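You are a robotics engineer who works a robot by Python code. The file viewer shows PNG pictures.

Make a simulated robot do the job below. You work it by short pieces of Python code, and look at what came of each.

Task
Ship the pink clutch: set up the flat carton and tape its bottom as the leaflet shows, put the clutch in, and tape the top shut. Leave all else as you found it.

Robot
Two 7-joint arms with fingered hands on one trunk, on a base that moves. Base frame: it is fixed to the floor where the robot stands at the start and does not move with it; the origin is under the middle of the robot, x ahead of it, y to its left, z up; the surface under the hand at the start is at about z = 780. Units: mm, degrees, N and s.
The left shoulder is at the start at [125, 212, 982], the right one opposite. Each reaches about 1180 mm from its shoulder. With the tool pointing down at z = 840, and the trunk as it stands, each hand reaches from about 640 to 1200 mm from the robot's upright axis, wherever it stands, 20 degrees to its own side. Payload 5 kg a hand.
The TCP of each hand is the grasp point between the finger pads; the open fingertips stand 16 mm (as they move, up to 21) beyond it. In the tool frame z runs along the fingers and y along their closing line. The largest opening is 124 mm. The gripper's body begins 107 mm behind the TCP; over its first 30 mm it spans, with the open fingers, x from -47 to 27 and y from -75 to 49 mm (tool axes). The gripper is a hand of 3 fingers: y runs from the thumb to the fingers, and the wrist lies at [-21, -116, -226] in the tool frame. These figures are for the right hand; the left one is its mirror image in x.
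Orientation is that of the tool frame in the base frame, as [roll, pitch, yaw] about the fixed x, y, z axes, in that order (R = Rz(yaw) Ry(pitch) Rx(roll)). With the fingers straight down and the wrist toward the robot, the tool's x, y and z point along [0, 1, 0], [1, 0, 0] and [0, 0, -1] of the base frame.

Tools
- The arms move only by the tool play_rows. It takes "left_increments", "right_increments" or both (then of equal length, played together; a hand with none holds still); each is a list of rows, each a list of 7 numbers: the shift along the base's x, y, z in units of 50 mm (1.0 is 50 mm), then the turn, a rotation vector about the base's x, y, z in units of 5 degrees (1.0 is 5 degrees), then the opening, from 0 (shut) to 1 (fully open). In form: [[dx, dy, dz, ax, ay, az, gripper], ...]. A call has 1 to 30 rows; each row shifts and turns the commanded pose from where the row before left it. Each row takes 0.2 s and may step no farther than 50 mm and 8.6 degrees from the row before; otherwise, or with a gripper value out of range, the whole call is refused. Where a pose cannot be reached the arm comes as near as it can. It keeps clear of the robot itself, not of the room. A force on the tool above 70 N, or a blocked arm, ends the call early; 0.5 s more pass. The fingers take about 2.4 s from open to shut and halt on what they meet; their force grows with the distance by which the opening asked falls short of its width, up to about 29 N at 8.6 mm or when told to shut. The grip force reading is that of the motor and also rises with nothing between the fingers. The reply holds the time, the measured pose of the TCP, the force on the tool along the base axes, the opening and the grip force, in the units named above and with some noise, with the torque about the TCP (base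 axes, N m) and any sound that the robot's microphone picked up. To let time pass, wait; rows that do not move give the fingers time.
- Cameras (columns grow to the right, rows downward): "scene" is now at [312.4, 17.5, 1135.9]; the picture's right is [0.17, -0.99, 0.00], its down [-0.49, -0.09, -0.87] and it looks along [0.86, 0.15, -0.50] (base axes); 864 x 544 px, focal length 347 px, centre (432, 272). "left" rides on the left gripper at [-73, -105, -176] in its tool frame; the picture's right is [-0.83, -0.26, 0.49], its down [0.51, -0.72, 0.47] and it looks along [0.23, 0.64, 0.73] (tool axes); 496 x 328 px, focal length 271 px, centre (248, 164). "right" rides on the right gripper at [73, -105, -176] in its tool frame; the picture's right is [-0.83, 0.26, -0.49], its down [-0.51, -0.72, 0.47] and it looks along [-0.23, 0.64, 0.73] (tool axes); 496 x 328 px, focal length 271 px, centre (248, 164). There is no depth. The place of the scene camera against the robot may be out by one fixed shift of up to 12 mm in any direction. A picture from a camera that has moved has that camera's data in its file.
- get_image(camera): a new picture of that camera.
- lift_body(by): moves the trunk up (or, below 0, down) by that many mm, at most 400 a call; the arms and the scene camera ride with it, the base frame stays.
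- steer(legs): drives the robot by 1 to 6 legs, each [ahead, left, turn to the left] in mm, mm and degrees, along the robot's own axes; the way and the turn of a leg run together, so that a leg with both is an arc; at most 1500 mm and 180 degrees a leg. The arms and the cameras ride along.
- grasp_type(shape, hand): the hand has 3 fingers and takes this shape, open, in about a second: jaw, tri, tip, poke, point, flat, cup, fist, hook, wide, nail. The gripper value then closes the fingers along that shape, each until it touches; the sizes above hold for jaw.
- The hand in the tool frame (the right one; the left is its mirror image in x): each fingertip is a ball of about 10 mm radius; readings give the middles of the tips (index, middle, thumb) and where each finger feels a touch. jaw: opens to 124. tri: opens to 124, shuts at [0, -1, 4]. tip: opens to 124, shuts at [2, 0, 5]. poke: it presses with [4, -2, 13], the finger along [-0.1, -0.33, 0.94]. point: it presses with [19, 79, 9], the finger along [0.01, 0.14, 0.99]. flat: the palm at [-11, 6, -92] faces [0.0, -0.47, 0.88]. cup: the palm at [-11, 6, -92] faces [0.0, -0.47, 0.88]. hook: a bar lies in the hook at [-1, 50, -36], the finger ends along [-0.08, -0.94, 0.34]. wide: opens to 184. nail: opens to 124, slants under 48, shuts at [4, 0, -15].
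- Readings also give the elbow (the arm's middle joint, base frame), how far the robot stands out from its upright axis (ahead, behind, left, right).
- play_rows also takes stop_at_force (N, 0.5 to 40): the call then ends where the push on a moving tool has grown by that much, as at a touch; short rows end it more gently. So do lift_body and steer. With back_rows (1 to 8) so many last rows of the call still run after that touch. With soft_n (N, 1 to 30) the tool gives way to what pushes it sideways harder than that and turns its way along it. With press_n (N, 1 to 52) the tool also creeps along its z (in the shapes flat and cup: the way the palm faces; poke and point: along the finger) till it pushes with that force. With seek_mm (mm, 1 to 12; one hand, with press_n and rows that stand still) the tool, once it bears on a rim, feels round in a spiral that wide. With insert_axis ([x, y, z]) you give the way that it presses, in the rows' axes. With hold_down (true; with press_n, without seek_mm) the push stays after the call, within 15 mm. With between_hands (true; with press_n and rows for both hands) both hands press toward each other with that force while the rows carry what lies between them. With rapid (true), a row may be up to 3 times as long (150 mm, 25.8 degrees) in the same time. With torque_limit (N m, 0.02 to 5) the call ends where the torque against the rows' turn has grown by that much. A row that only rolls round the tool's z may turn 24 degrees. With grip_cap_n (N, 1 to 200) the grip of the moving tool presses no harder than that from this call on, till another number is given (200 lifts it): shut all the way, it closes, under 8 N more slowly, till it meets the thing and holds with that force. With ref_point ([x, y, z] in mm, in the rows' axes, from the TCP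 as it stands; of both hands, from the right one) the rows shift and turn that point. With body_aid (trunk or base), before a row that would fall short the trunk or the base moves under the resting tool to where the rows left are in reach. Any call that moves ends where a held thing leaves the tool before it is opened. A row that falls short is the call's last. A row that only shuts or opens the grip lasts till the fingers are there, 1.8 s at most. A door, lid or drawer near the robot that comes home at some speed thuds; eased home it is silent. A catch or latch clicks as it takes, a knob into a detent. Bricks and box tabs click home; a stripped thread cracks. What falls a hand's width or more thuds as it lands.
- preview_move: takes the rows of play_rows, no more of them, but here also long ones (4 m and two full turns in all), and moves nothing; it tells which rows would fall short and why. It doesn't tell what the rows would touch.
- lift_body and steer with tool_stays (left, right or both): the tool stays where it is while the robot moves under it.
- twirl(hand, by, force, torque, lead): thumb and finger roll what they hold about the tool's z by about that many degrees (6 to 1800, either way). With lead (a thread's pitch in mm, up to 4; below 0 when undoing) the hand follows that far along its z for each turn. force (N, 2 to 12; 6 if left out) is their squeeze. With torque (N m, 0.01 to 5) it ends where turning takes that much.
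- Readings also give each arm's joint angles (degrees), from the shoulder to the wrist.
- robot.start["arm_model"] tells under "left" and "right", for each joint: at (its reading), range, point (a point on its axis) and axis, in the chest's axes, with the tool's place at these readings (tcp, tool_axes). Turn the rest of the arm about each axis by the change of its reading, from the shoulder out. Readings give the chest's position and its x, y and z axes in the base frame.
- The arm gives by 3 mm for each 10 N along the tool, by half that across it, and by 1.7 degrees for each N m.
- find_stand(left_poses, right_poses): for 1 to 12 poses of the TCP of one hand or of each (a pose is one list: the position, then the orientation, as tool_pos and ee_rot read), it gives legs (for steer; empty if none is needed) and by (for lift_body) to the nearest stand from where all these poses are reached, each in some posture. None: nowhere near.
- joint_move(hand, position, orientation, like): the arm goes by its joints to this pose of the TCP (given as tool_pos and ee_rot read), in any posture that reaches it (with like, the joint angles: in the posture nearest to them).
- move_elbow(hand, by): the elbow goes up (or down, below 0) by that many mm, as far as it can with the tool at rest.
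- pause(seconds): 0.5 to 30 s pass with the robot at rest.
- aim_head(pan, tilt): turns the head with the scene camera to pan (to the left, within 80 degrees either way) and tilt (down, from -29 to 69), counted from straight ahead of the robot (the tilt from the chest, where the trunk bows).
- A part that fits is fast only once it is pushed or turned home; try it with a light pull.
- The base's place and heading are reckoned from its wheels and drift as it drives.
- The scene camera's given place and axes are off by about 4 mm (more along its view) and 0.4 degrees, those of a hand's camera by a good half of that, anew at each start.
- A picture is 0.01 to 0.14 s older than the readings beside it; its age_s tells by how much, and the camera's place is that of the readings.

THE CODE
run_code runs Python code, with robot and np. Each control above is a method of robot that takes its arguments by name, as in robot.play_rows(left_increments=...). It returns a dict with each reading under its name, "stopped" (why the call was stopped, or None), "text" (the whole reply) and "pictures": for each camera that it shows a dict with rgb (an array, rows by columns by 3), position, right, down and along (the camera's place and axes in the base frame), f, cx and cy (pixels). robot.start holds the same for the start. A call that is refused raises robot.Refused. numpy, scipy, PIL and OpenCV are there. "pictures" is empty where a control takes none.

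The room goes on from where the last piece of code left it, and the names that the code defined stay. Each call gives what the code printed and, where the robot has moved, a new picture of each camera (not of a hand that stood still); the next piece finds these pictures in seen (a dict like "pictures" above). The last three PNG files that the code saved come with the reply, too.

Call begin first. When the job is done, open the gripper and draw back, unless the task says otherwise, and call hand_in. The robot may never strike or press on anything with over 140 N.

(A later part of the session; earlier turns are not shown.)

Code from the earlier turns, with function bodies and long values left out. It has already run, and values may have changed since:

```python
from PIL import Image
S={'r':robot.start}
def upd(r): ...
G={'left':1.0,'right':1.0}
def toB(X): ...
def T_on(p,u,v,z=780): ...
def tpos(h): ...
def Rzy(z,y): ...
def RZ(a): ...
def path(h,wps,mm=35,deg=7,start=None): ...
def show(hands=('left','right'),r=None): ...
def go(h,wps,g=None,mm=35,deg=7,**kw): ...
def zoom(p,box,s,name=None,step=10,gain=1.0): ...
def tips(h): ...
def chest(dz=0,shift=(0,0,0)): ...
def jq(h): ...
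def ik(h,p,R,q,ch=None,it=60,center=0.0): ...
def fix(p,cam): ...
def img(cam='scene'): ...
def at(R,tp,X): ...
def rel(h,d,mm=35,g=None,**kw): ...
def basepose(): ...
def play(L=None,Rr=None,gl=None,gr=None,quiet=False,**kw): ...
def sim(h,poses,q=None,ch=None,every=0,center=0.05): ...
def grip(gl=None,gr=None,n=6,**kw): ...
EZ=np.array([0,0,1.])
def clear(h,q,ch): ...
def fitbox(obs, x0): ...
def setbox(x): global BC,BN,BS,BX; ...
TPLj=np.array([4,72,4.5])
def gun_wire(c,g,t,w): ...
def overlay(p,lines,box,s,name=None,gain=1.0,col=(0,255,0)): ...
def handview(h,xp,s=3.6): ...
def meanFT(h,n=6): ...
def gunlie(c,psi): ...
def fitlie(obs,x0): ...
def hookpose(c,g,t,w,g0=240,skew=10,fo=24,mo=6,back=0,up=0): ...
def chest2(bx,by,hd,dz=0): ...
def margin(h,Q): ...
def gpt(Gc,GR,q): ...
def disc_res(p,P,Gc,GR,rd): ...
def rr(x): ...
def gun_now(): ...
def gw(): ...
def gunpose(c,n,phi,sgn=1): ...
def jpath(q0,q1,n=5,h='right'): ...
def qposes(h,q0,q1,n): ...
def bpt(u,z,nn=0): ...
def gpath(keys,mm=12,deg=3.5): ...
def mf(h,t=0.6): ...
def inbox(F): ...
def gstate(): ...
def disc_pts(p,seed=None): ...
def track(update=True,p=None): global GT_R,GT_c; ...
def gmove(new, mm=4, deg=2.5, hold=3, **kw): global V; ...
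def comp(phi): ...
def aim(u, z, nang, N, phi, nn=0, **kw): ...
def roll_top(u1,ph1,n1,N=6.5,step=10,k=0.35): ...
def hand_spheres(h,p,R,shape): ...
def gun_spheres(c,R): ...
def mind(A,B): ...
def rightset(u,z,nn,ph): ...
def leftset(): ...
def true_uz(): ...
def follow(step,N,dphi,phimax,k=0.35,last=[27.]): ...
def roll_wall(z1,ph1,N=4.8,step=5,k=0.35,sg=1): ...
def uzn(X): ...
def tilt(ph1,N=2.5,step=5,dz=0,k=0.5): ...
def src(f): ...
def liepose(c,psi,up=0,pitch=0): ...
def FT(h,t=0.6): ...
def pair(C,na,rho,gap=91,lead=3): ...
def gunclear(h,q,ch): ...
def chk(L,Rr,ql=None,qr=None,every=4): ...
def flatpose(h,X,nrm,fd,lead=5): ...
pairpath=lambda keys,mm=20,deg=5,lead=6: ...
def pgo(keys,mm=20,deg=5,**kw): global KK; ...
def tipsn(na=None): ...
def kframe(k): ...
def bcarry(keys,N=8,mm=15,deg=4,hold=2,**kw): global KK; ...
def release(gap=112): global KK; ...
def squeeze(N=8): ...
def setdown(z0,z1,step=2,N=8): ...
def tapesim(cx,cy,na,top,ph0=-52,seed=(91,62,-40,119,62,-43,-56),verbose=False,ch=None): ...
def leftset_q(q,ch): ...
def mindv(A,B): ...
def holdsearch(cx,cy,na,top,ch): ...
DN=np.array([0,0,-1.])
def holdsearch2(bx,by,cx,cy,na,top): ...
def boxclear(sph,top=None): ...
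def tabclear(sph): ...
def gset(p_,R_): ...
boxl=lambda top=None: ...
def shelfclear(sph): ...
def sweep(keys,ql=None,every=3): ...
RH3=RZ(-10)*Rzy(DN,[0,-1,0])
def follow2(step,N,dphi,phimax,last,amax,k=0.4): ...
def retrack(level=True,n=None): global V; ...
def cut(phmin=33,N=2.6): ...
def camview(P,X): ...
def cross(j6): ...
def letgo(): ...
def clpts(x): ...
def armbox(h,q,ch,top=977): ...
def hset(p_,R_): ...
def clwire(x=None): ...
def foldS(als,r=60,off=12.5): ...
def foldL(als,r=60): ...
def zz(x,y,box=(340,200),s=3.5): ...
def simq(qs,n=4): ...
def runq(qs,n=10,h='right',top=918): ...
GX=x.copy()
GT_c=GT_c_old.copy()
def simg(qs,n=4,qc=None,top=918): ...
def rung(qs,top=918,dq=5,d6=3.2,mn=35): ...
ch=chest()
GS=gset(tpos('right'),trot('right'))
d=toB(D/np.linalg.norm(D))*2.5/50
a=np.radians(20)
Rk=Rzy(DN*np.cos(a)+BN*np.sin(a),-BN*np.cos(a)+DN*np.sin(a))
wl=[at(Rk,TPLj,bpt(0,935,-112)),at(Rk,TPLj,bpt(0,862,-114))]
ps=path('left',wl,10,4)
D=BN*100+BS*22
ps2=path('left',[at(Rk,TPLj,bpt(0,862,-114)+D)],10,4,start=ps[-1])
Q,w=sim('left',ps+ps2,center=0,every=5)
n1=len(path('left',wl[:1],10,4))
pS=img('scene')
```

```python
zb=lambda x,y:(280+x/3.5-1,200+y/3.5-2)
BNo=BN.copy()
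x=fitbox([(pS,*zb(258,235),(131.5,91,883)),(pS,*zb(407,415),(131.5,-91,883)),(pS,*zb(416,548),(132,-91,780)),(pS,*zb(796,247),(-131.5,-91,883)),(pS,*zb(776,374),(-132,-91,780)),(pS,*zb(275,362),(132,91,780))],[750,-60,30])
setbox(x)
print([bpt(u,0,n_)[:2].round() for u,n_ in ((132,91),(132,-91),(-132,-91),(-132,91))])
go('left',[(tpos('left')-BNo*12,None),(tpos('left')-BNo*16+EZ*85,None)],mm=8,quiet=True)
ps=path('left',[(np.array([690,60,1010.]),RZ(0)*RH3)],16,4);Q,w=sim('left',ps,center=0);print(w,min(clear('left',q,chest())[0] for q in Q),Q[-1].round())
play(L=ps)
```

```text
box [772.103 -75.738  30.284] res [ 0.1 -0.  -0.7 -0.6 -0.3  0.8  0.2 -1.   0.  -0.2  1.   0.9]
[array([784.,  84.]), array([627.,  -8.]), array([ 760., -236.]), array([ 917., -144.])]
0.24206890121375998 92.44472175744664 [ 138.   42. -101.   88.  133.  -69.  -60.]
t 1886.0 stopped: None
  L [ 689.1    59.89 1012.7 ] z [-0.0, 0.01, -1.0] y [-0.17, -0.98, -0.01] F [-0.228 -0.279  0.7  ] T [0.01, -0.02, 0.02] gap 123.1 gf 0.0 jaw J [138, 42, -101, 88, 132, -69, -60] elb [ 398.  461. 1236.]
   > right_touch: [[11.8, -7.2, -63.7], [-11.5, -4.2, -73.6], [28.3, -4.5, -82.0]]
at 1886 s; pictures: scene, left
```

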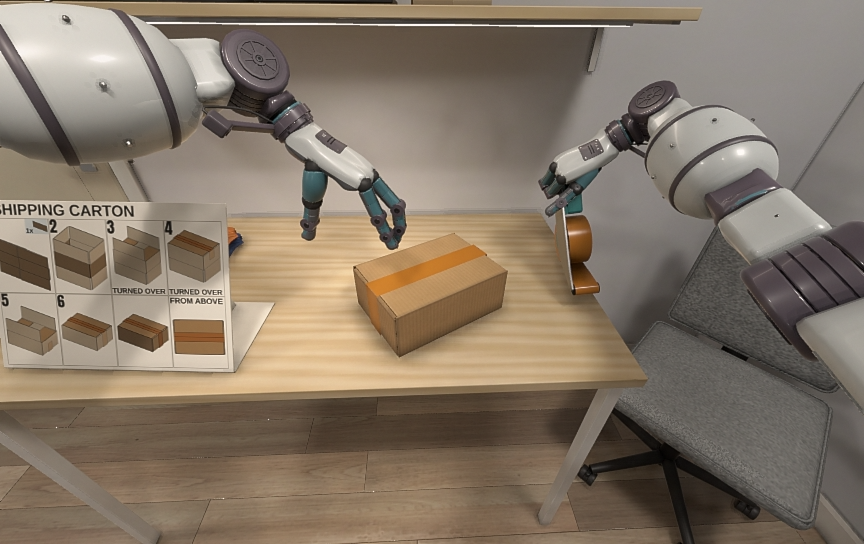

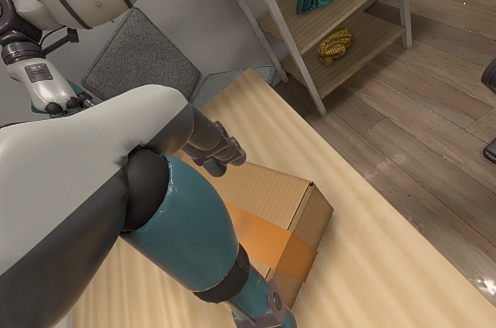

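```python
mid=gunpose([668.,-361,915],RZ(18).apply(BNo),-24);fin=gunpose([681.,-232,1020],BNo,0)
ps=path('right',[mid,fin],14,3.5);ch=chest();LS=leftset()
Q,w=sim('right',ps);print(w,Q[-1].round())
vals=[(round(boxclear(gset(*x),886)),round(tabclear(gset(*x))),round(shelfclear(gset(*x))),round(clear('right',q,ch)[0]),round(mindv(LS,gset(*x)))) for x,q in zip(ps,Q)]
print(np.min(vals,0))
if np.min(vals)>30 and w<1:
    play(Rr=ps)
    r=upd(robot.steer(legs=[[-66,0,0]]));print(basepose());show()
    track()
    qd=np.array([106,74,-55,129,-62,-22,53.]);qc_=np.array([106,74,-55,129,-62,28,53.]);qa=np.array([115,75,-64,129,-93,76,8.]);qb=qa.copy();qb[4:]=(-77,60,30)
    simg([qd,qc_,qb,qa],3,top=886)
```

```text
5.390636179589975e-05 [108.  50. -44. 114.  50. -70. -38.]
[104  40  70  67 200]
t 1892.1 stopped: None
  R [ 772.626 -281.716 1239.7  ] z [0.84, -0.36, -0.41] y [0.39, 0.92, -0.02] F [ 0.478  0.146 -4.3  ] T [-0.02, -0.24, 0.01] gap 2.0 gf 29.0 hook J [107, 49, -41, 114, 50, -71, -39] elb [ 345. -596. 1081.]
   > right_touch: [[12.4, -6.7, -63.6], [-10.9, -3.9, -73.2], [27.8, -4.6, -82.2]]
(array([-130.486,  -36.652]), -0.6)
t 1893.7 stopped: None
  L [ 623.481   59.383 1010.7  ] z [-0.0, 0.01, -1.0] y [-0.18, -0.98, -0.01] F [ 0.029 -0.096  0.4  ] T [-0.01, 0.01, 0.01] gap 123.1 gf 0.1 jaw J [138, 42, -101, 88, 132, -69, -60] elb [ 332.  464. 1240.]
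  R [ 707.304 -280.459 1238.6  ] z [0.84, -0.36, -0.41] y [0.39, 0.92, -0.02] F [ 0.661 -0.111 -4.7  ] T [-0.02, -0.22, -0.04] gap 2.0 gf 29.0 hook J [107, 49, -41, 114, 50, -71, -40] elb [ 281. -597. 1082.]
   > right_touch: [[12.8, -5.9, -65.0], [-10.5, -3.9, -72.8], [28.6, -5.3, -81.7]]
track: roller moved (g,t,n) [-0.83   1.613  7.859] rot [ 1.563  2.985 -0.413] rms 0.22
[106, 57, -46, 119, 13, -55, -9] tcp [ 706. -354. 1343.] roller [ 759. -255. 1131.] g [-0.6 -0.1  0.8] wr [ 453. -334. 1321.] elbz 1092.0 box 225 shelf 122 tab 330 left 270
[106, 66, -50, 124, -25, -38, 22] tcp [ 638. -339. 1421.] roller [ 767. -236. 1247.] g [-0.8 -0.2  0.5] wr [ 422. -358. 1289.] elbz 1105.0 box 337 shelf 116 tab 436 left 292
[106, 74, -55, 129, -62, -22, 53] tcp [ 564. -271. 1401.] roller [ 699. -190. 1219.] g [-0.9 -0.3  0.4] wr [ 386. -382. 1257.] elbz 1121.0 box 313 shelf 194 tab 415 left 211
[106, 74, -55, 129, -62, -5, 53] tcp [ 567. -226. 1344.] roller [ 669. -181. 1131.] g [-0.8 -0.2  0.6] wr [ 386. -382. 1257.] elbz 1121.0 box 232 shelf 218 tab 332 left 164
[106, 74, -55, 129, -62, 11, 53] tcp [ 558. -196. 1279.] roller [ 627. -197. 1048.] g [-0.7 -0.1  0.7] wr [ 386. -382. 1257.] elbz 1121.0 box 171 shelf 261 tab 252 left 157
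[106, 74, -55, 129, -62, 28, 53] tcp [ 538. -184. 1210.] roller [ 578. -235.  978.] g [-0.5 -0.   0.8] wr [ 386. -382. 1257.] elbz 1121.0 box 161 shelf 319 tab 182 left 164
[109, 74, -58, 129, -67, 39, 45] tcp [ 532. -193. 1173.] roller [ 598. -301.  969.] g [-0.6  0.2  0.8] wr [ 386. -382. 1260.] elbz 1128.0 box 170 shelf 323 tab 168 left 193
[112, 75, -61, 129, -72, 49, 38] tcp [ 528. -211. 1138.] roller [ 617. -364.  976.] g [-0.7  0.3  0.6] wr [ 385. -381. 1262.] elbz 1135.0 box 189 shelf 324 tab 172 left 226
[115, 75, -64, 129, -77, 60, 30] tcp [ 523. -238. 1107.] roller [ 633. -421.  995.] g [-0.8  0.4  0.5] wr [ 384. -381. 1265.] elbz 1142.0 box 207 shelf 323 tab 189 left 260
[115, 75, -64, 129, -82, 65, 23] tcp [ 529. -257. 1096.] roller [ 660. -448. 1028.] g [-0.8  0.4  0.4] wr [ 384. -381. 1265.] elbz 1142.0 box 214 shelf 304 tab 220 left 277
[115, 75, -64, 129, -88, 71, 15] tcp [ 534. -278. 1086.] roller [ 681. -467. 1063.] g [-0.9  0.4  0.2] wr [ 384. -381. 1265.] elbz 1142.0 box 223 shelf 287 tab 251 left 297
[115, 75, -64, 129, -93, 76, 8] tcp [ 538. -302. 1078.] roller [ 698. -481. 1098.] g [-0.9  0.4  0.1] wr [ 384. -381. 1265.] elbz 1142.0 box 235 shelf 254 tab 260 left 314
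at 1894 s; pictures: scene, right, left
```

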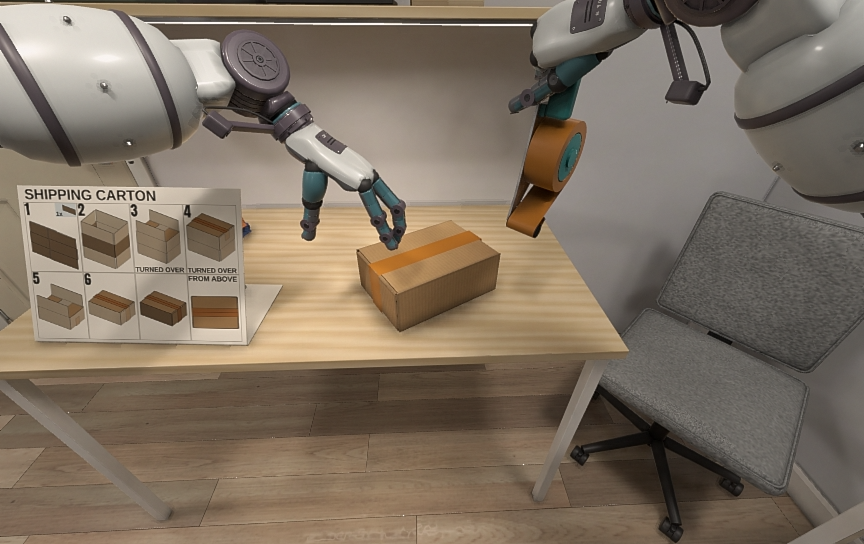

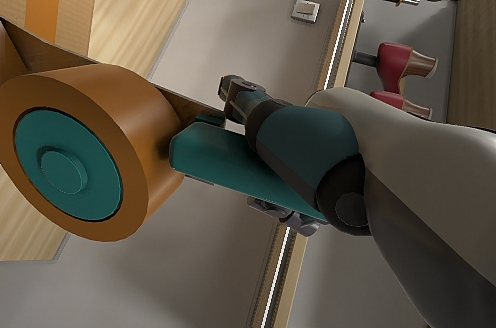

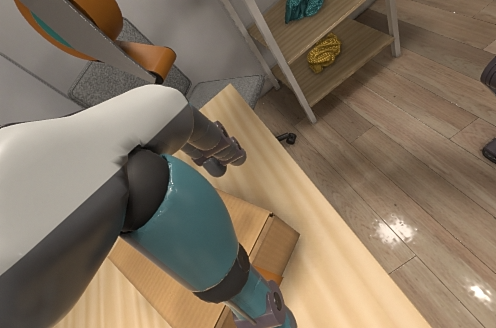

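```python
rung([qd],top=886)
q_=jq('right');q_[5]=28
rung([q_],top=886);print(jq('right'))
```

```text
min clear 111 23
t 1898.8 stopped: None
  R [ 562.623 -271.362 1401.6  ] z [0.81, -0.03, 0.58] y [-0.13, 0.96, 0.23] F [-1.081 -0.226 -3.9  ] T [-0.12, 0.25, 0.01] gap 1.6 gf 28.4 hook J [78, 59, -19, 129, -6, -10, -12] elb [ 157. -657.  995.]
   > right_touch: [[11.7, -7.0, -64.4], [-10.3, -3.7, -73.0], [28.9, -5.3, -81.0]]
min clear 109 12
t 1901.7 stopped: None
  R [ 434.497 -168.32  1385.2  ] z [0.48, 0.52, 0.71] y [-0.62, 0.77, -0.14] F [ 0.383  0.117 -4.1  ] T [-0.12, 0.28, -0.01] gap 1.6 gf 28.8 hook J [78, 58, -18, 129, -6, 29, -12] elb [ 159. -654.  991.]
   > right_touch: [[11.4, -6.6, -65.3], [-11.0, -3.7, -72.6], [29.1, -3.8, -80.5]]
[ 77.9  58.5 -18.5 129.1  -6.3  28.7 -12.1]
at 1902 s; pictures: scene, right
```

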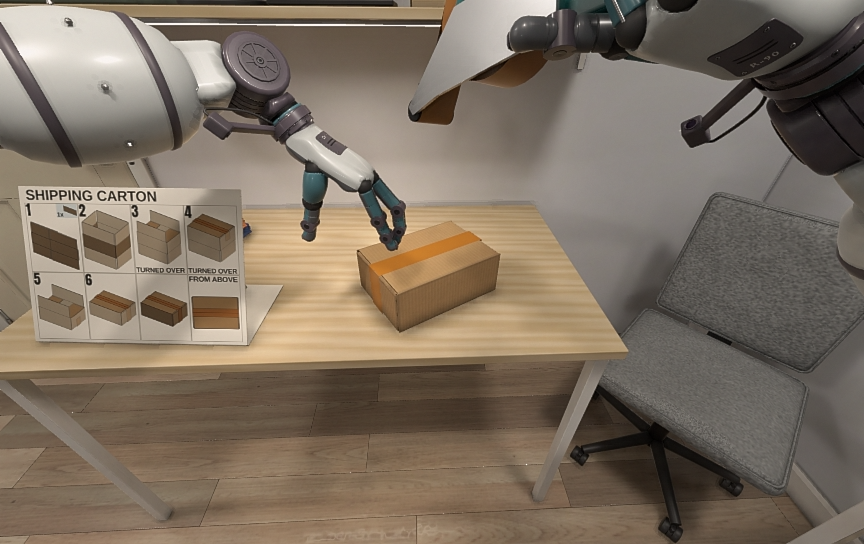

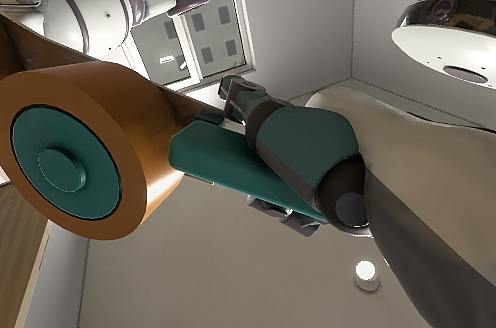

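```python
CL_,PS_=(696.,-402.),-23.
lp190=liepose(CL_,PS_,200)
ql_=ik('right',*lp190,np.array([90,72,-48,132,-103,74,14.]),it=60,center=0.02)[0];print(ql_)
qm=jq('right').copy();qm[:4]=(88,70,-36,128);qm[4:]=(-50,45,22)
simg([qm,ql_],4,top=886)
```

```text
[  89.085   66.551  -52.544  135.646 -116.434   72.689   16.674]
[80, 61, -23, 129, -17, 33, -4] tcp [ 440. -149. 1344.] roller [ 576.  -80. 1157.] g [-0.7 -0.5  0.4] wr [ 387. -381. 1256.] elbz 1012.0 box 267 shelf 319 tab 362 left 83
[83, 64, -27, 129, -28, 37, 5] tcp [ 452. -140. 1295.] roller [ 583. -111. 1096.] g [-0.7 -0.4  0.5] wr [ 389. -383. 1254.] elbz 1032.0 box 212 shelf 318 tab 300 left 88
[85, 67, -32, 128, -39, 41, 13] tcp [ 468. -145. 1243.] roller [ 592. -162. 1037.] g [-0.7 -0.3  0.6] wr [ 391. -387. 1250.] elbz 1051.0 box 168 shelf 322 tab 239 left 130
[88, 70, -36, 128, -50, 45, 22] tcp [ 488. -165. 1190.] roller [ 598. -230.  986.] g [-0.7 -0.1  0.7] wr [ 392. -394. 1245.] elbz 1069.0 box 151 shelf 333 tab 186 left 149
[88, 69, -40, 130, -67, 52, 21] tcp [ 494. -164. 1116.] roller [ 631. -279.  955.] g [-0.8  0.1  0.6] wr [ 390. -372. 1219.] elbz 1064.0 box 131 shelf 344 tab 151 left 161
[89, 68, -44, 132, -83, 59, 19] tcp [ 505. -176. 1052.] roller [ 660. -328.  949.] g [-0.9  0.2  0.4] wr [ 384. -350. 1193.] elbz 1058.0 box 128 shelf 352 tab 143 left 185
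[89, 67, -48, 134, -100, 66, 18] tcp [ 519. -198. 1004.] roller [ 683. -370.  968.] g [-0.9  0.3  0.2] wr [ 377. -330. 1169.] elbz 1053.0 box 133 shelf 350 tab 159 left 213
[89, 67, -53, 136, -116, 73, 17] tcp [ 536. -225.  975.] roller [ 696. -402. 1007.] g [-0.9  0.4  0. ] wr [ 367. -310. 1145.] elbz 1048.0 box 137 shelf 324 tab 155 left 237
at 1902 s; pictures: none, as the robot has not moved
```

```python
rung([qm,ql_],top=886)
track()
go('right',[liepose(CL_,PS_,60)],mm=14,deg=3,quiet=True)
pr=track()
go('right',[liepose(CL_,PS_,22)],mm=6,deg=2)
print(gun_now()[0],gun_now()[1].as_matrix().round(2),FT('right'))
pS=img('scene');overlay(pS,gw(),(480,240,680,440),4.5,'c.png');None
```

```text
min clear 83 23
t 1907.7 stopped: None
  R [ 536.557 -223.387  976.2  ] z [0.73, 0.62, -0.29] y [-0.09, -0.34, -0.94] F [ 0.258  0.183 -3.7  ] T [0.29, 0.28, -0.02] gap 1.6 gf 29.0 hook J [106, 70, -70, 136, -114, 67, 20] elb [ 143. -689. 1096.]
   > right_touch: [[12.4, -7.1, -63.4], [-11.1, -6.0, -75.0], [28.0, -2.4, -80.5]]
track: roller moved (g,t,n) [ 7.01  -5.376  8.407] rot [1.564 2.524 1.225] rms 0.22
track: roller moved (g,t,n) [-3.372  3.733  0.599] rot [ 0.321  0.278 -0.87 ] rms 0.22
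t 1911.8 stopped: None
  R [ 539.872 -223.628  807.1  ] z [0.75, 0.61, -0.26] y [-0.02, -0.37, -0.93] F [-3.656  3.065 10.3  ] T [-1.11, 0.17, -0.34] gap 1.6 gf 29.3 hook J [88, 67, -79, 131, -144, 54, 26] elb [ 131. -679. 1034.]
   > right_touch: [[11.8, -7.1, -63.8], [-11.3, -7.2, -74.1], [27.2, -6.0, -82.7]]
[ 693.578 -400.085  845.181] [[-0.92  0.4   0.01]
 [ 0.4   0.92 -0.03]
 [-0.03 -0.03 -1.  ]] (array([-3.593,  3.544, 10.01 ]), array([-0.995,  0.177, -0.35 ]))
at 1912 s; pictures: scene, right, c.png
```

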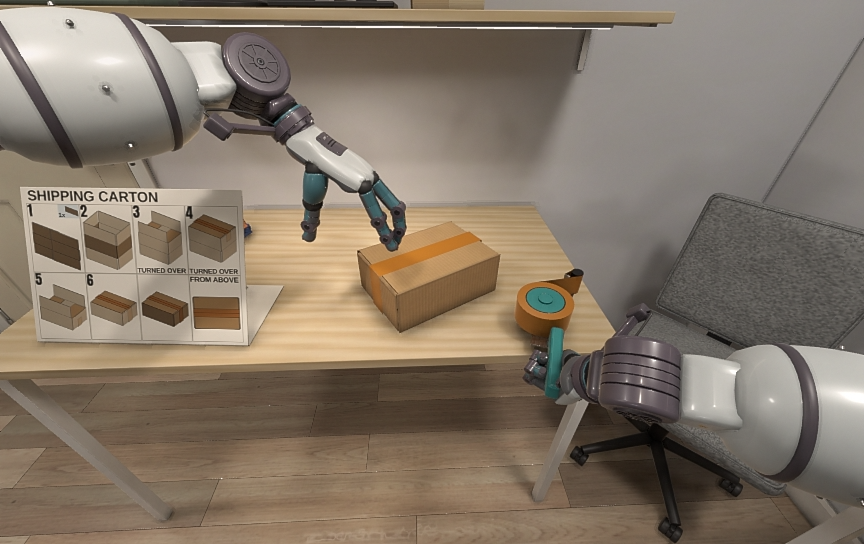

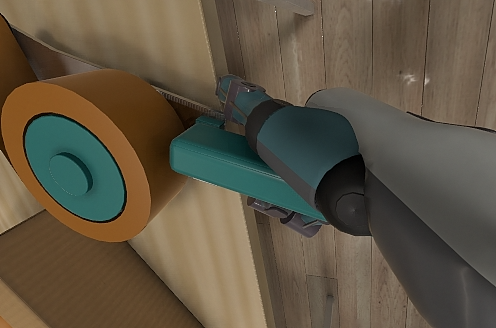

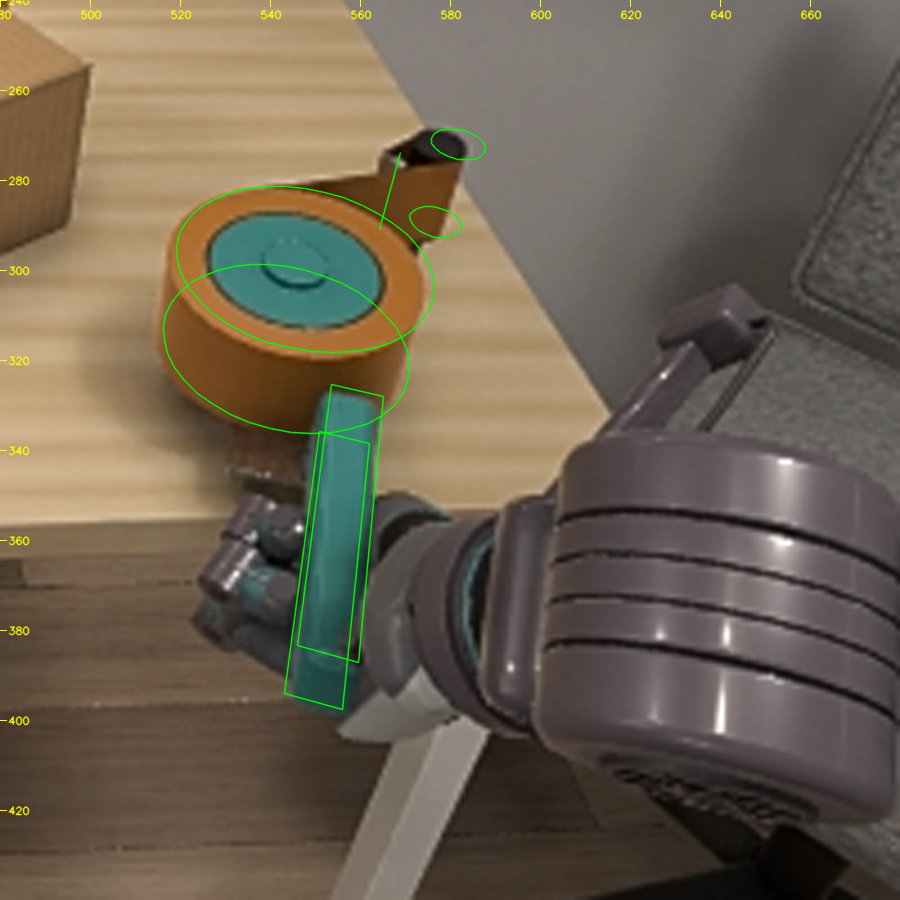

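```python
rel('right',[-3,0,22],mm=5)
print(FT('right'),[t.round() for t in tips('right')])
pr=track();print(gun_now()[0],GT_c)
lp0=liepose(CL_,PS_,0);print(lp0[0],[(lp0[0]+lp0[1].apply(t)).round() for t in S['r']['right_fingertips']])
lpo=(np.r_[GX[:2],807]-0,None)
pS=img('scene');overlay(pS,gw(),(480,240,680,440),4.5,'c.png');overlay(pr,gw(),(0,0,496,328),2,'a.png');None
```

```text
t 1913.7 stopped: None
  R [ 537.87  -225.286  824.2  ] z [0.74, 0.62, -0.24] y [-0.02, -0.33, -0.94] F [ 0.417 -1.023 -4.4  ] T [0.34, 0.24, -0.03] gap 1.5 gf 28.7 hook J [89, 69, -77, 132, -140, 52, 25] elb [ 129. -686. 1042.]
   > right_touch: [[11.8, -7.1, -64.7], [-10.3, -7.1, -75.4], [26.3, -6.1, -83.6]]
(array([-0.059,  0.055, -4.47 ]), array([ 0.342,  0.282, -0.03 ])) [array([ 501., -266.,  849.]), array([ 478., -256.,  842.]), array([ 538., -322.,  794.])]
track: roller moved (g,t,n) [ 2.799 -2.055 -0.44 ] rot [-0.579 -0.016  0.478] rms 0.21
[ 689.993 -402.723  854.35 ] [233.881  27.343  -5.478]
[ 541.798 -226.707  775.821] [array([ 505., -268.,  802.]), array([ 482., -258.,  794.]), array([ 543., -324.,  747.])]
at 1914 s; pictures: scene, right, c.png, a.png
```

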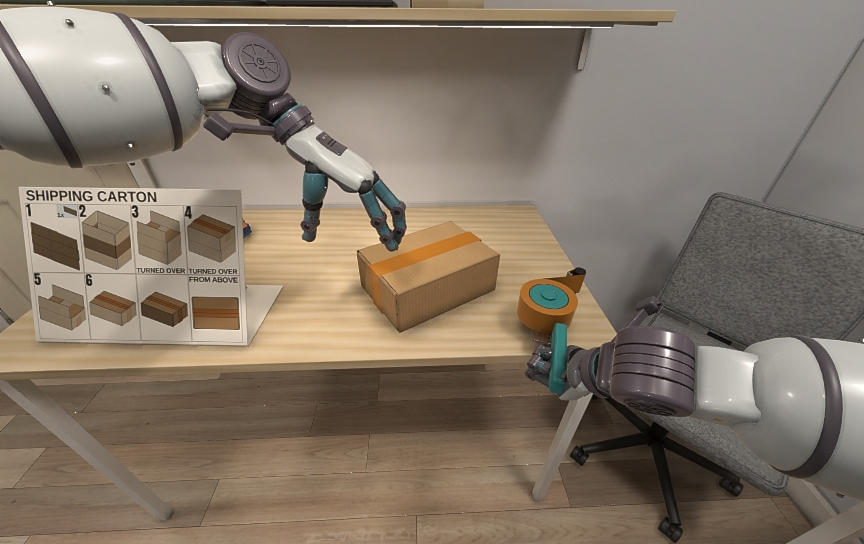

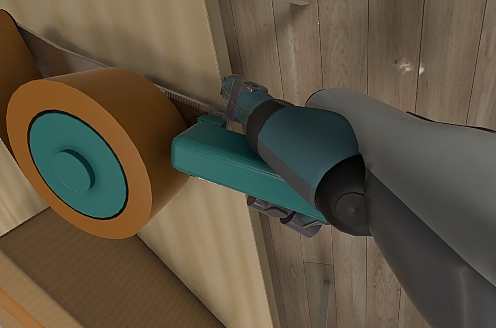

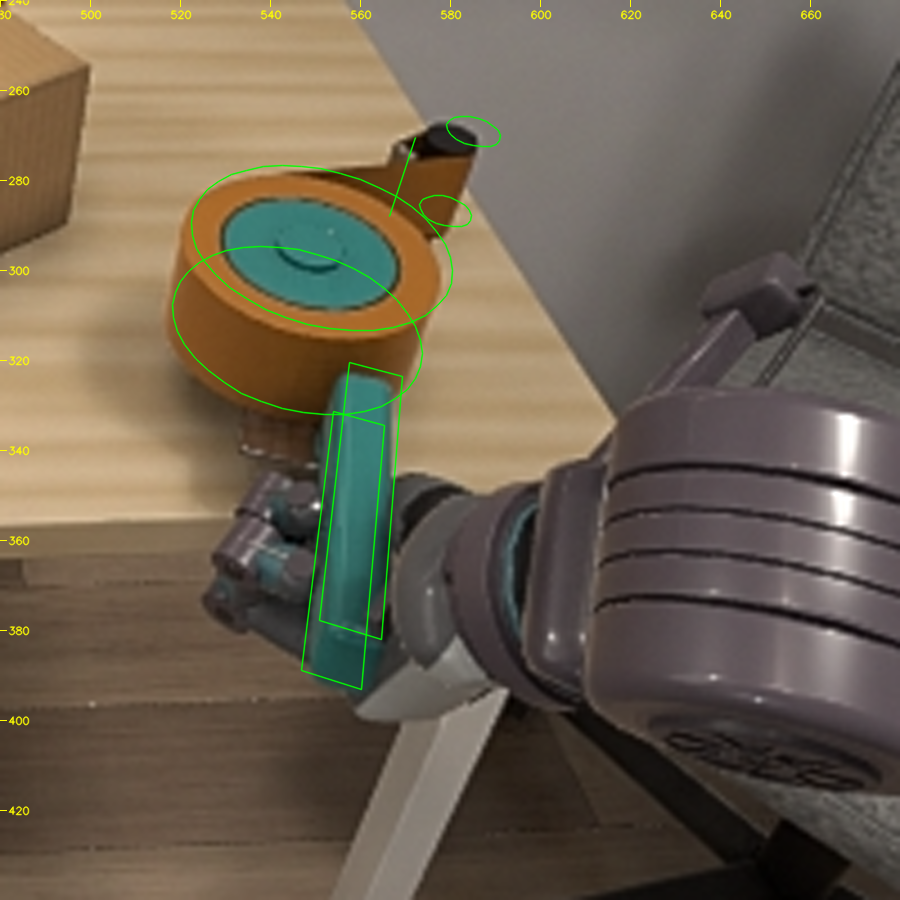

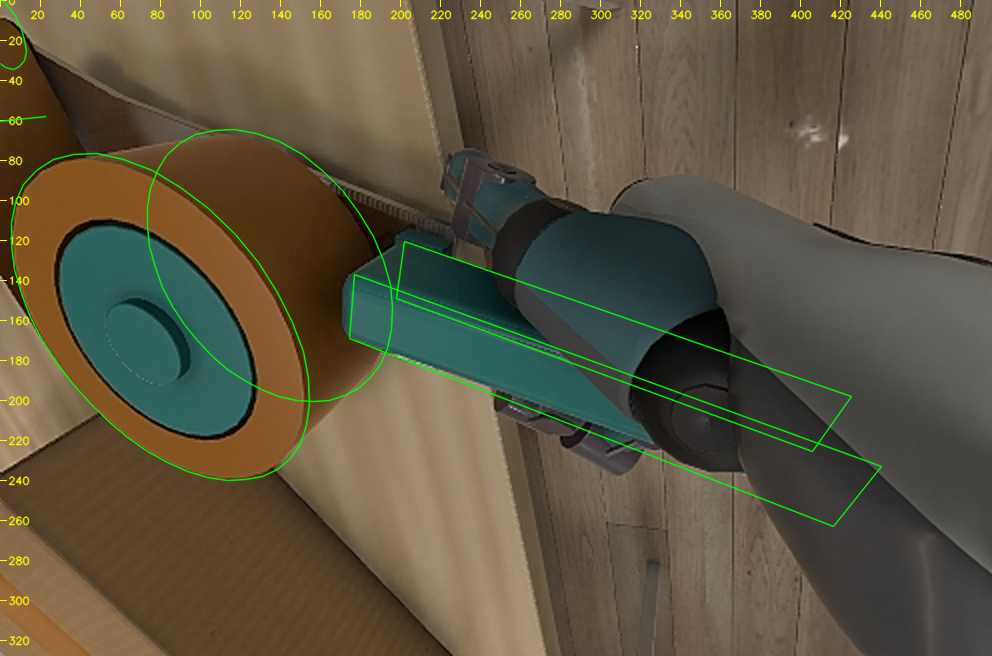

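```python
print(T_on(pr,201.5,0,779.5),T_on(pr,272.5,327,779.5),T_on(pS,490,240+522/4.5-2,779.5),T_on(pS,480+520/4.5,240+508/4.5-2,779.5))
c,Rg=gun_now();M=Rg.as_matrix()
print('roller top seen',T_on(pS,480+449/4.5-1,240+138/4.5-1,c[2]+24),'model',c,'hub seen',T_on(pS,480+311/4.5-1,240+254/4.5-1,c[2]+24),'model',c+M[:,0]*109.6+M[:,1]*59.9)
F,Tq=FT('right',1.5);print('COM',tpos('right')[:2]+1000*np.array([-Tq[1],Tq[0]])/F[2]*np.array([1,1]))
```

```text
[ 557.407 -385.752  779.5  ] [560.591 -30.01  779.5  ] [ 557.665 -186.109  779.5  ] [ 554.496 -393.93   779.5  ]
roller top seen [ 688.899 -388.824  878.35 ] model [ 689.993 -402.723  854.35 ] hub seen [ 610.278 -297.449  878.35 ] model [ 613.695 -303.837  854.99 ]
COM [ 606.146 -299.932]
at 1916 s; pictures: scene
```

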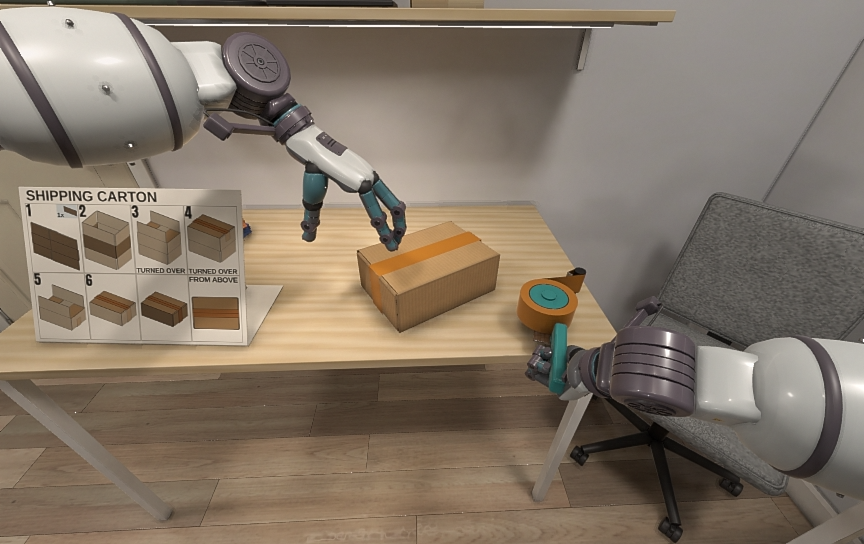

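```python
CL_=(680.,-402.)
go('right',[liepose(CL_,PS_,42)],mm=4,deg=1.5,quiet=True)
go('right',[liepose(CL_,PS_,16)],mm=3,deg=1.5,stop_at_force=3,quiet=True)
F,Tq=FT('right');print(16,tpos('right'),F,Tq,S['r']['stopped'])
if F[2]<-3:
    for up in (13,10,8,6,4,2,0,-2,-4,-6):
        play(Rr=[liepose(CL_,PS_,up)]*3,quiet=True);F,Tq=FT('right',0.5);print(up,tpos('right'),F,Tq.round(2))
        if F[2]>-1.5: break
pr=track(update=False)
pS=img('scene');overlay(pS,gw(),(480,240,680,440),4.5,'c.png');None
```

```text
16 [ 524.553 -226.534  792.   ] [-0.041  0.134 -4.2  ] [ 0.349  0.295 -0.02 ] None
13 [ 525.53  -226.654  788.8  ] [-0.271 -0.48  -4.39 ] [ 0.29  0.3  -0.02]
10 [ 525.785 -227.83   785.8  ] [-0.032 -0.376 -3.87 ] [0.31 0.28 0.03]
8 [ 526.008 -226.507  783.4  ] [-0.12  0.12 -4.08] [0.3  0.27 0.01]
6 [ 526.17  -226.353  783.2  ] [ 0.173 -0.02  -3.46 ] [0.25 0.18 0.  ]
4 [ 523.314 -224.194  780.6  ] [ 0.786 -0.586  2.39 ] [-0.06  0.06 -0.01]
track: roller moved (g,t,n) [-0.41  -1.94  -1.503] rot [-1.117 -0.49   0.451] rms 0.18
at 1926 s; pictures: scene, right, c.png
```

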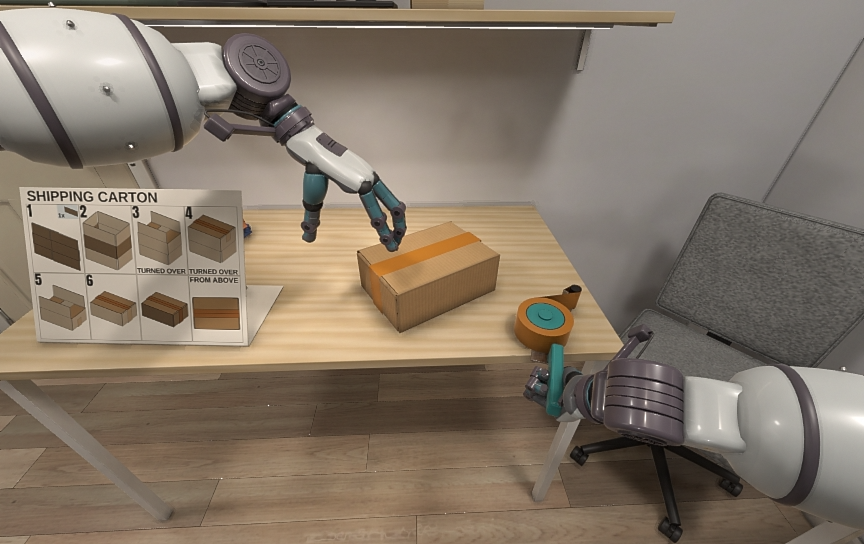

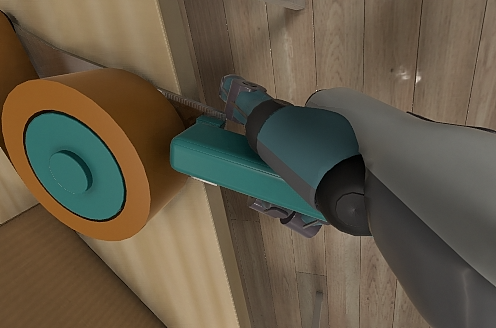

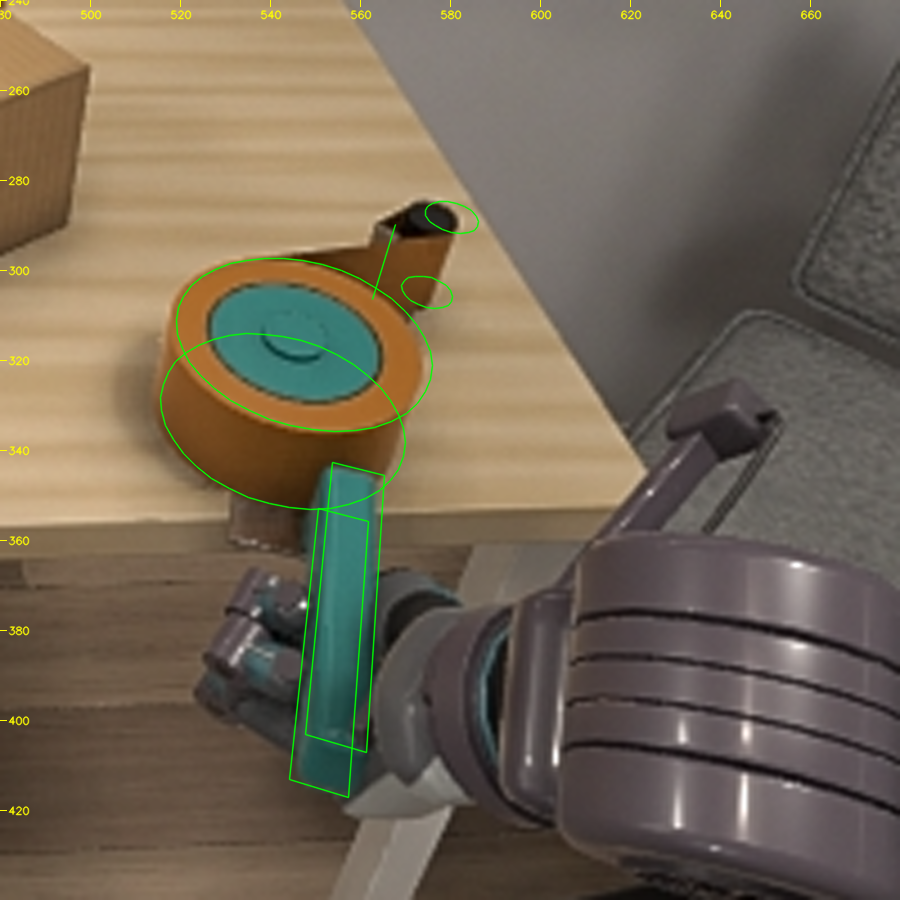

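```python
letgo()
pr=img('right');pS=img('scene');zoom(pS,(480,240,680,440),4.5,'c.png',20);show(['right'])
```

```text
0.06 [ 523.474 -225.4    779.1  ] [-2.292  1.579  4.63 ] [-0.08, 0.06, -0.08] True
0.11 [ 525.049 -224.396  785.7  ] [ 0.395 -0.507 -2.   ] [0.15, 0.06, -0.02] True
0.16 [ 522.345 -223.758  788.2  ] [0.108 1.528 1.65 ] [0.08, 0.11, 0.03] True
0.21 [ 521.93  -221.376  784.6  ] [-1.34   1.169  2.68 ] [0.06, 0.1, -0.04] True
0.27 [ 521.88  -224.632  791.6  ] [0.26  1.407 0.8  ] [0.17, 0.16, 0.06] True
0.34 [ 523.032 -221.561  791.1  ] [-0.584 -0.314 -1.7  ] [0.1, -0.03, -0.03] True
0.44 [ 521.816 -223.397  792.6  ] [ 0.312  0.21  -0.01 ] [0.02, -0.0, 0.04] True
0.56 [ 521.577 -221.588  791.9  ] [ 0.163 -0.808  0.04 ] [-0.01, -0.02, 0.0] True
t 1938.4 stopped: None
  R [ 521.577 -221.588  791.9  ] z [0.74, 0.64, -0.2] y [0.0, -0.3, -0.95] F [-0.465 -0.874 -0.3  ] T [-0.01, -0.02, 0.0] gap 22.7 gf 0.1 hook J [84, 69, -78, 132, -147, 47, 28] elb [ 115. -687. 1034.]
   > left_mean force: [0.26, -0.36, 0.24]
   > right_mean force: [-0.08, -0.82, 0.04]
   > right_touch: [-, -, [46.0, 23.9, -60.0]]
at 1938 s; pictures: scene, right, c.png
```

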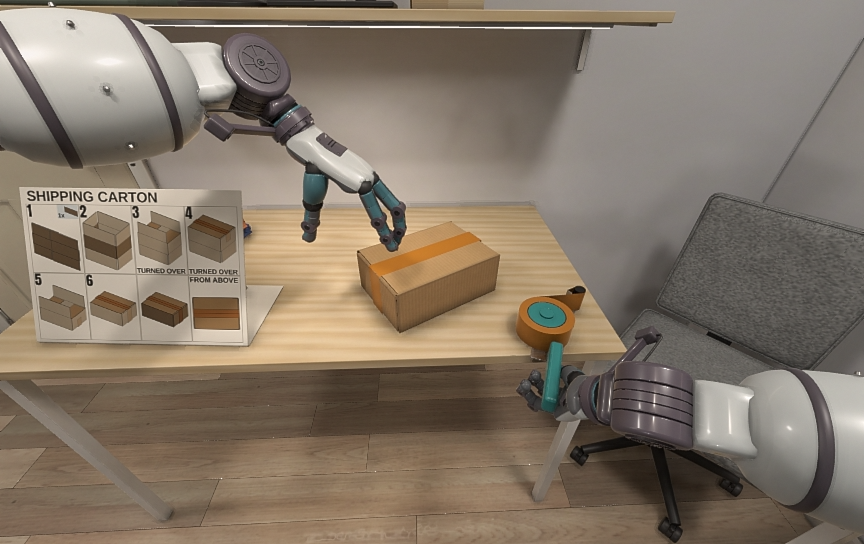

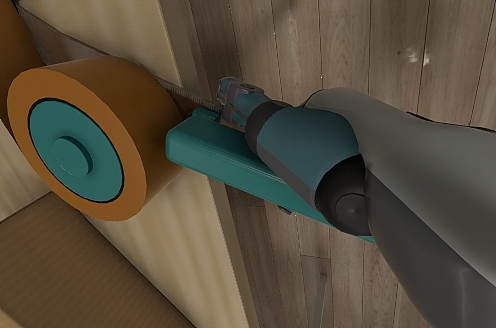

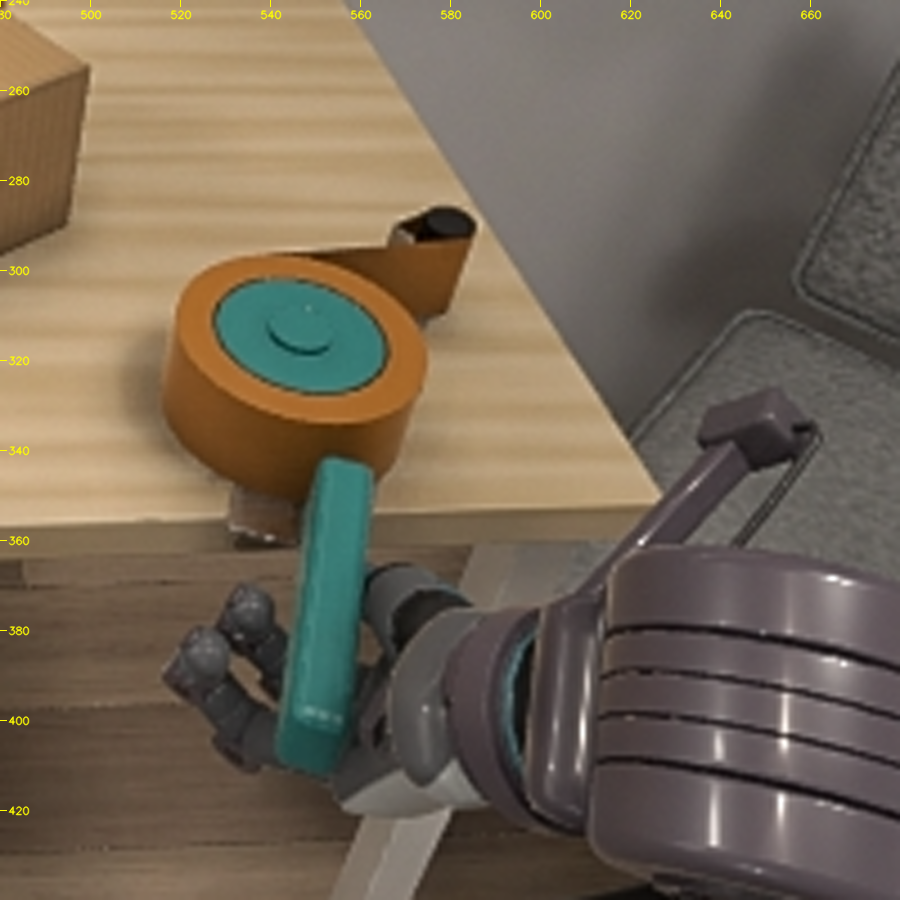

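```python
x=fitlie([(pS,579.8-1,289.1-1,(0,0,24)),(pS,546.7-1,314.9-1,(109.6,59.9,24))],[680,-402,-25]);GX=x.copy();GL=gunlie(x[:2],x[2])
tL=GL[2]
go('right',[(tpos('right')-tL*7-EZ*1,None)],mm=2,g=0.62,stop_at_force=3,quiet=True)
grip(gr=1.0,n=7,quiet=True);print(FT('right'),S['r'].get('right_touch'))
h35=hookpose(*GL,g0=246,back=35);print(tpos('right'),h35[0],[t.round() for t in tips('right')],[(h35[0]+h35[1].apply(t)).round() for t in S['r']['right_fingertips']])
go('right',[h35],mm=3,deg=1.5,stop_at_force=3)
pS=img('scene');overlay(pS,gun_wire(*GL),(480,240,680,440),4.5,'c.png');None
```

```text
gun [ 686.779 -400.96   -23.383] [ 0.1 -0.1 -0.1  0.1]
(array([-0.119, -0.193,  0.02 ]), array([-0.013, -0.025, -0.02 ])) None
[ 517.582 -226.992  790.7  ] [ 500.44  -253.635  792.953] [array([ 510., -260.,  757.]), array([ 499., -239.,  744.]), array([ 522., -320.,  759.])] [array([ 489., -291.,  765.]), array([ 470., -273.,  757.]), array([ 512., -348.,  765.])]
t 1945.8 stopped: None
  R [ 501.116 -254.195  792.5  ] z [0.49, 0.73, -0.47] y [-0.26, -0.39, -0.88] F [-0.133 -0.25  -0.1  ] T [-0.01, -0.0, 0.0] gap 40.0 gf 0.0 hook J [94, 72, -79, 126, -105, 57, -3] elb [ 118. -696. 1070.]
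at 1946 s; pictures: scene, right, c.png
```

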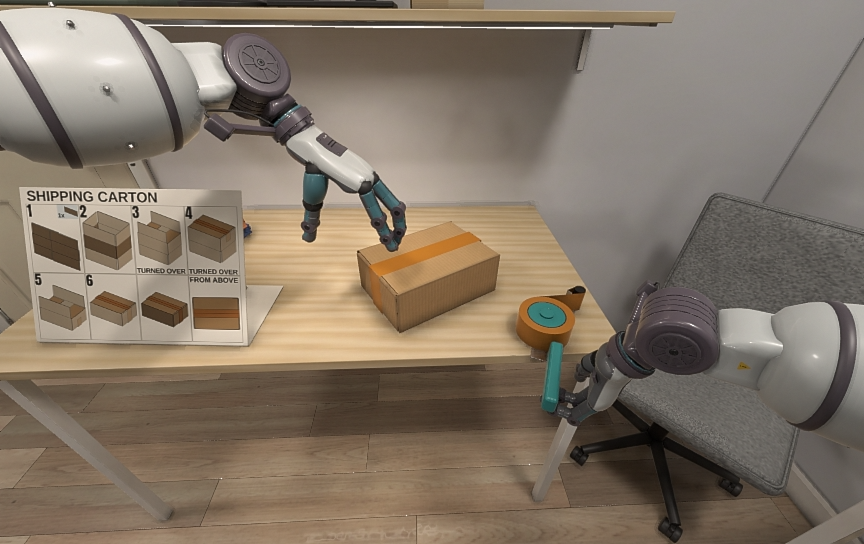

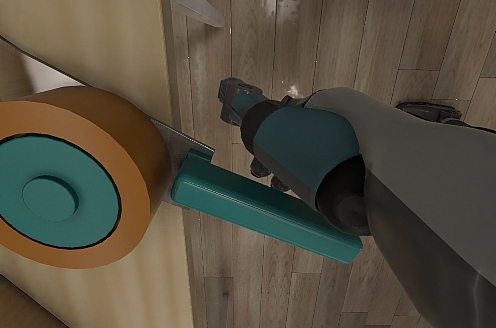

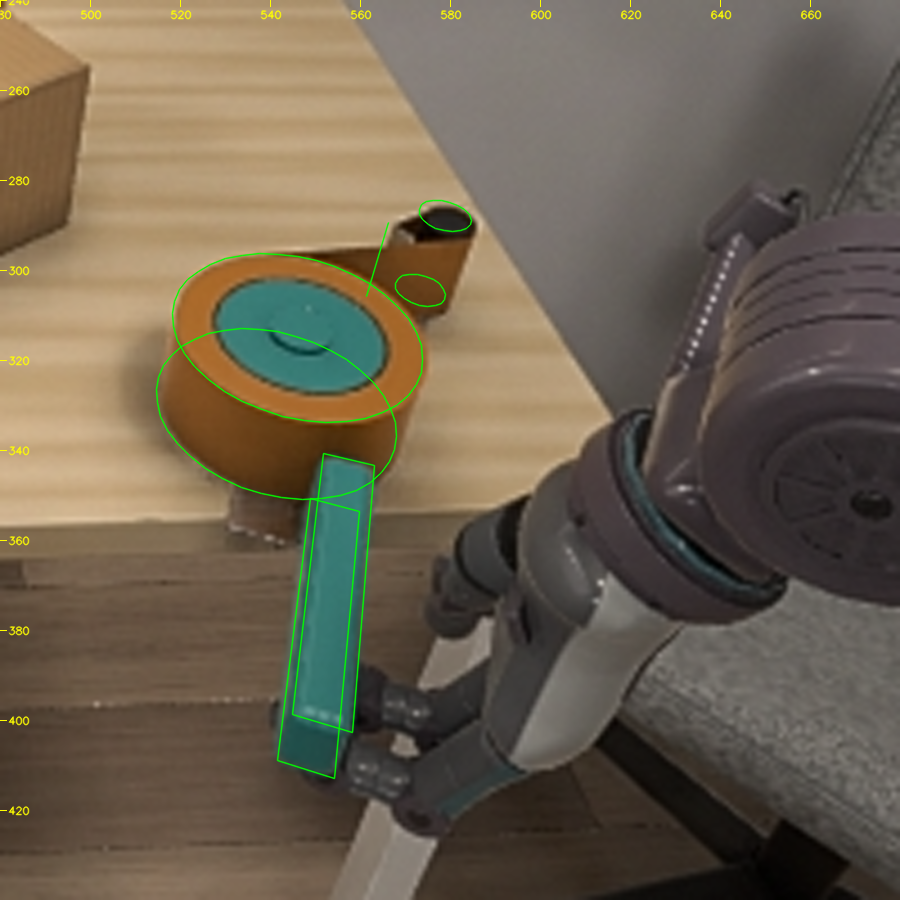

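```python
go('right',[hookpose(*GL,g0=246,back=80)],mm=8,quiet=True)
go('right',[hookpose(*GL,g0=246,back=88,up=100),hookpose(*GL,g0=246,back=85,up=215)],mm=20)
pr=img('right');overlay(pr,gun_wire(*GL),(0,0,496,328),2,'a.png')
p0=robot.start['pictures']['scene']
try: p0f=fix(p0,'scene')
except Exception as e: print(e);p0f=p0
Image.fromarray(p0['rgb']).save('b.png')
print(p0['position'],p0f['position'])
```

```text
t 1950.4 stopped: None
  R [ 483.297 -297.497 1010.4  ] z [0.48, 0.74, -0.47] y [-0.26, -0.39, -0.88] F [0.34 0.94 0.1 ] T [0.03, 0.01, 0.01] gap 40.0 gf 0.1 hook J [108, 78, -65, 129, -82, 76, -8] elb [  78. -710. 1136.]
[ 312.4   17.5 1135.9] [ 302.26    19.088 1136.505]
at 1950 s; pictures: scene, right, a.png, b.png
```

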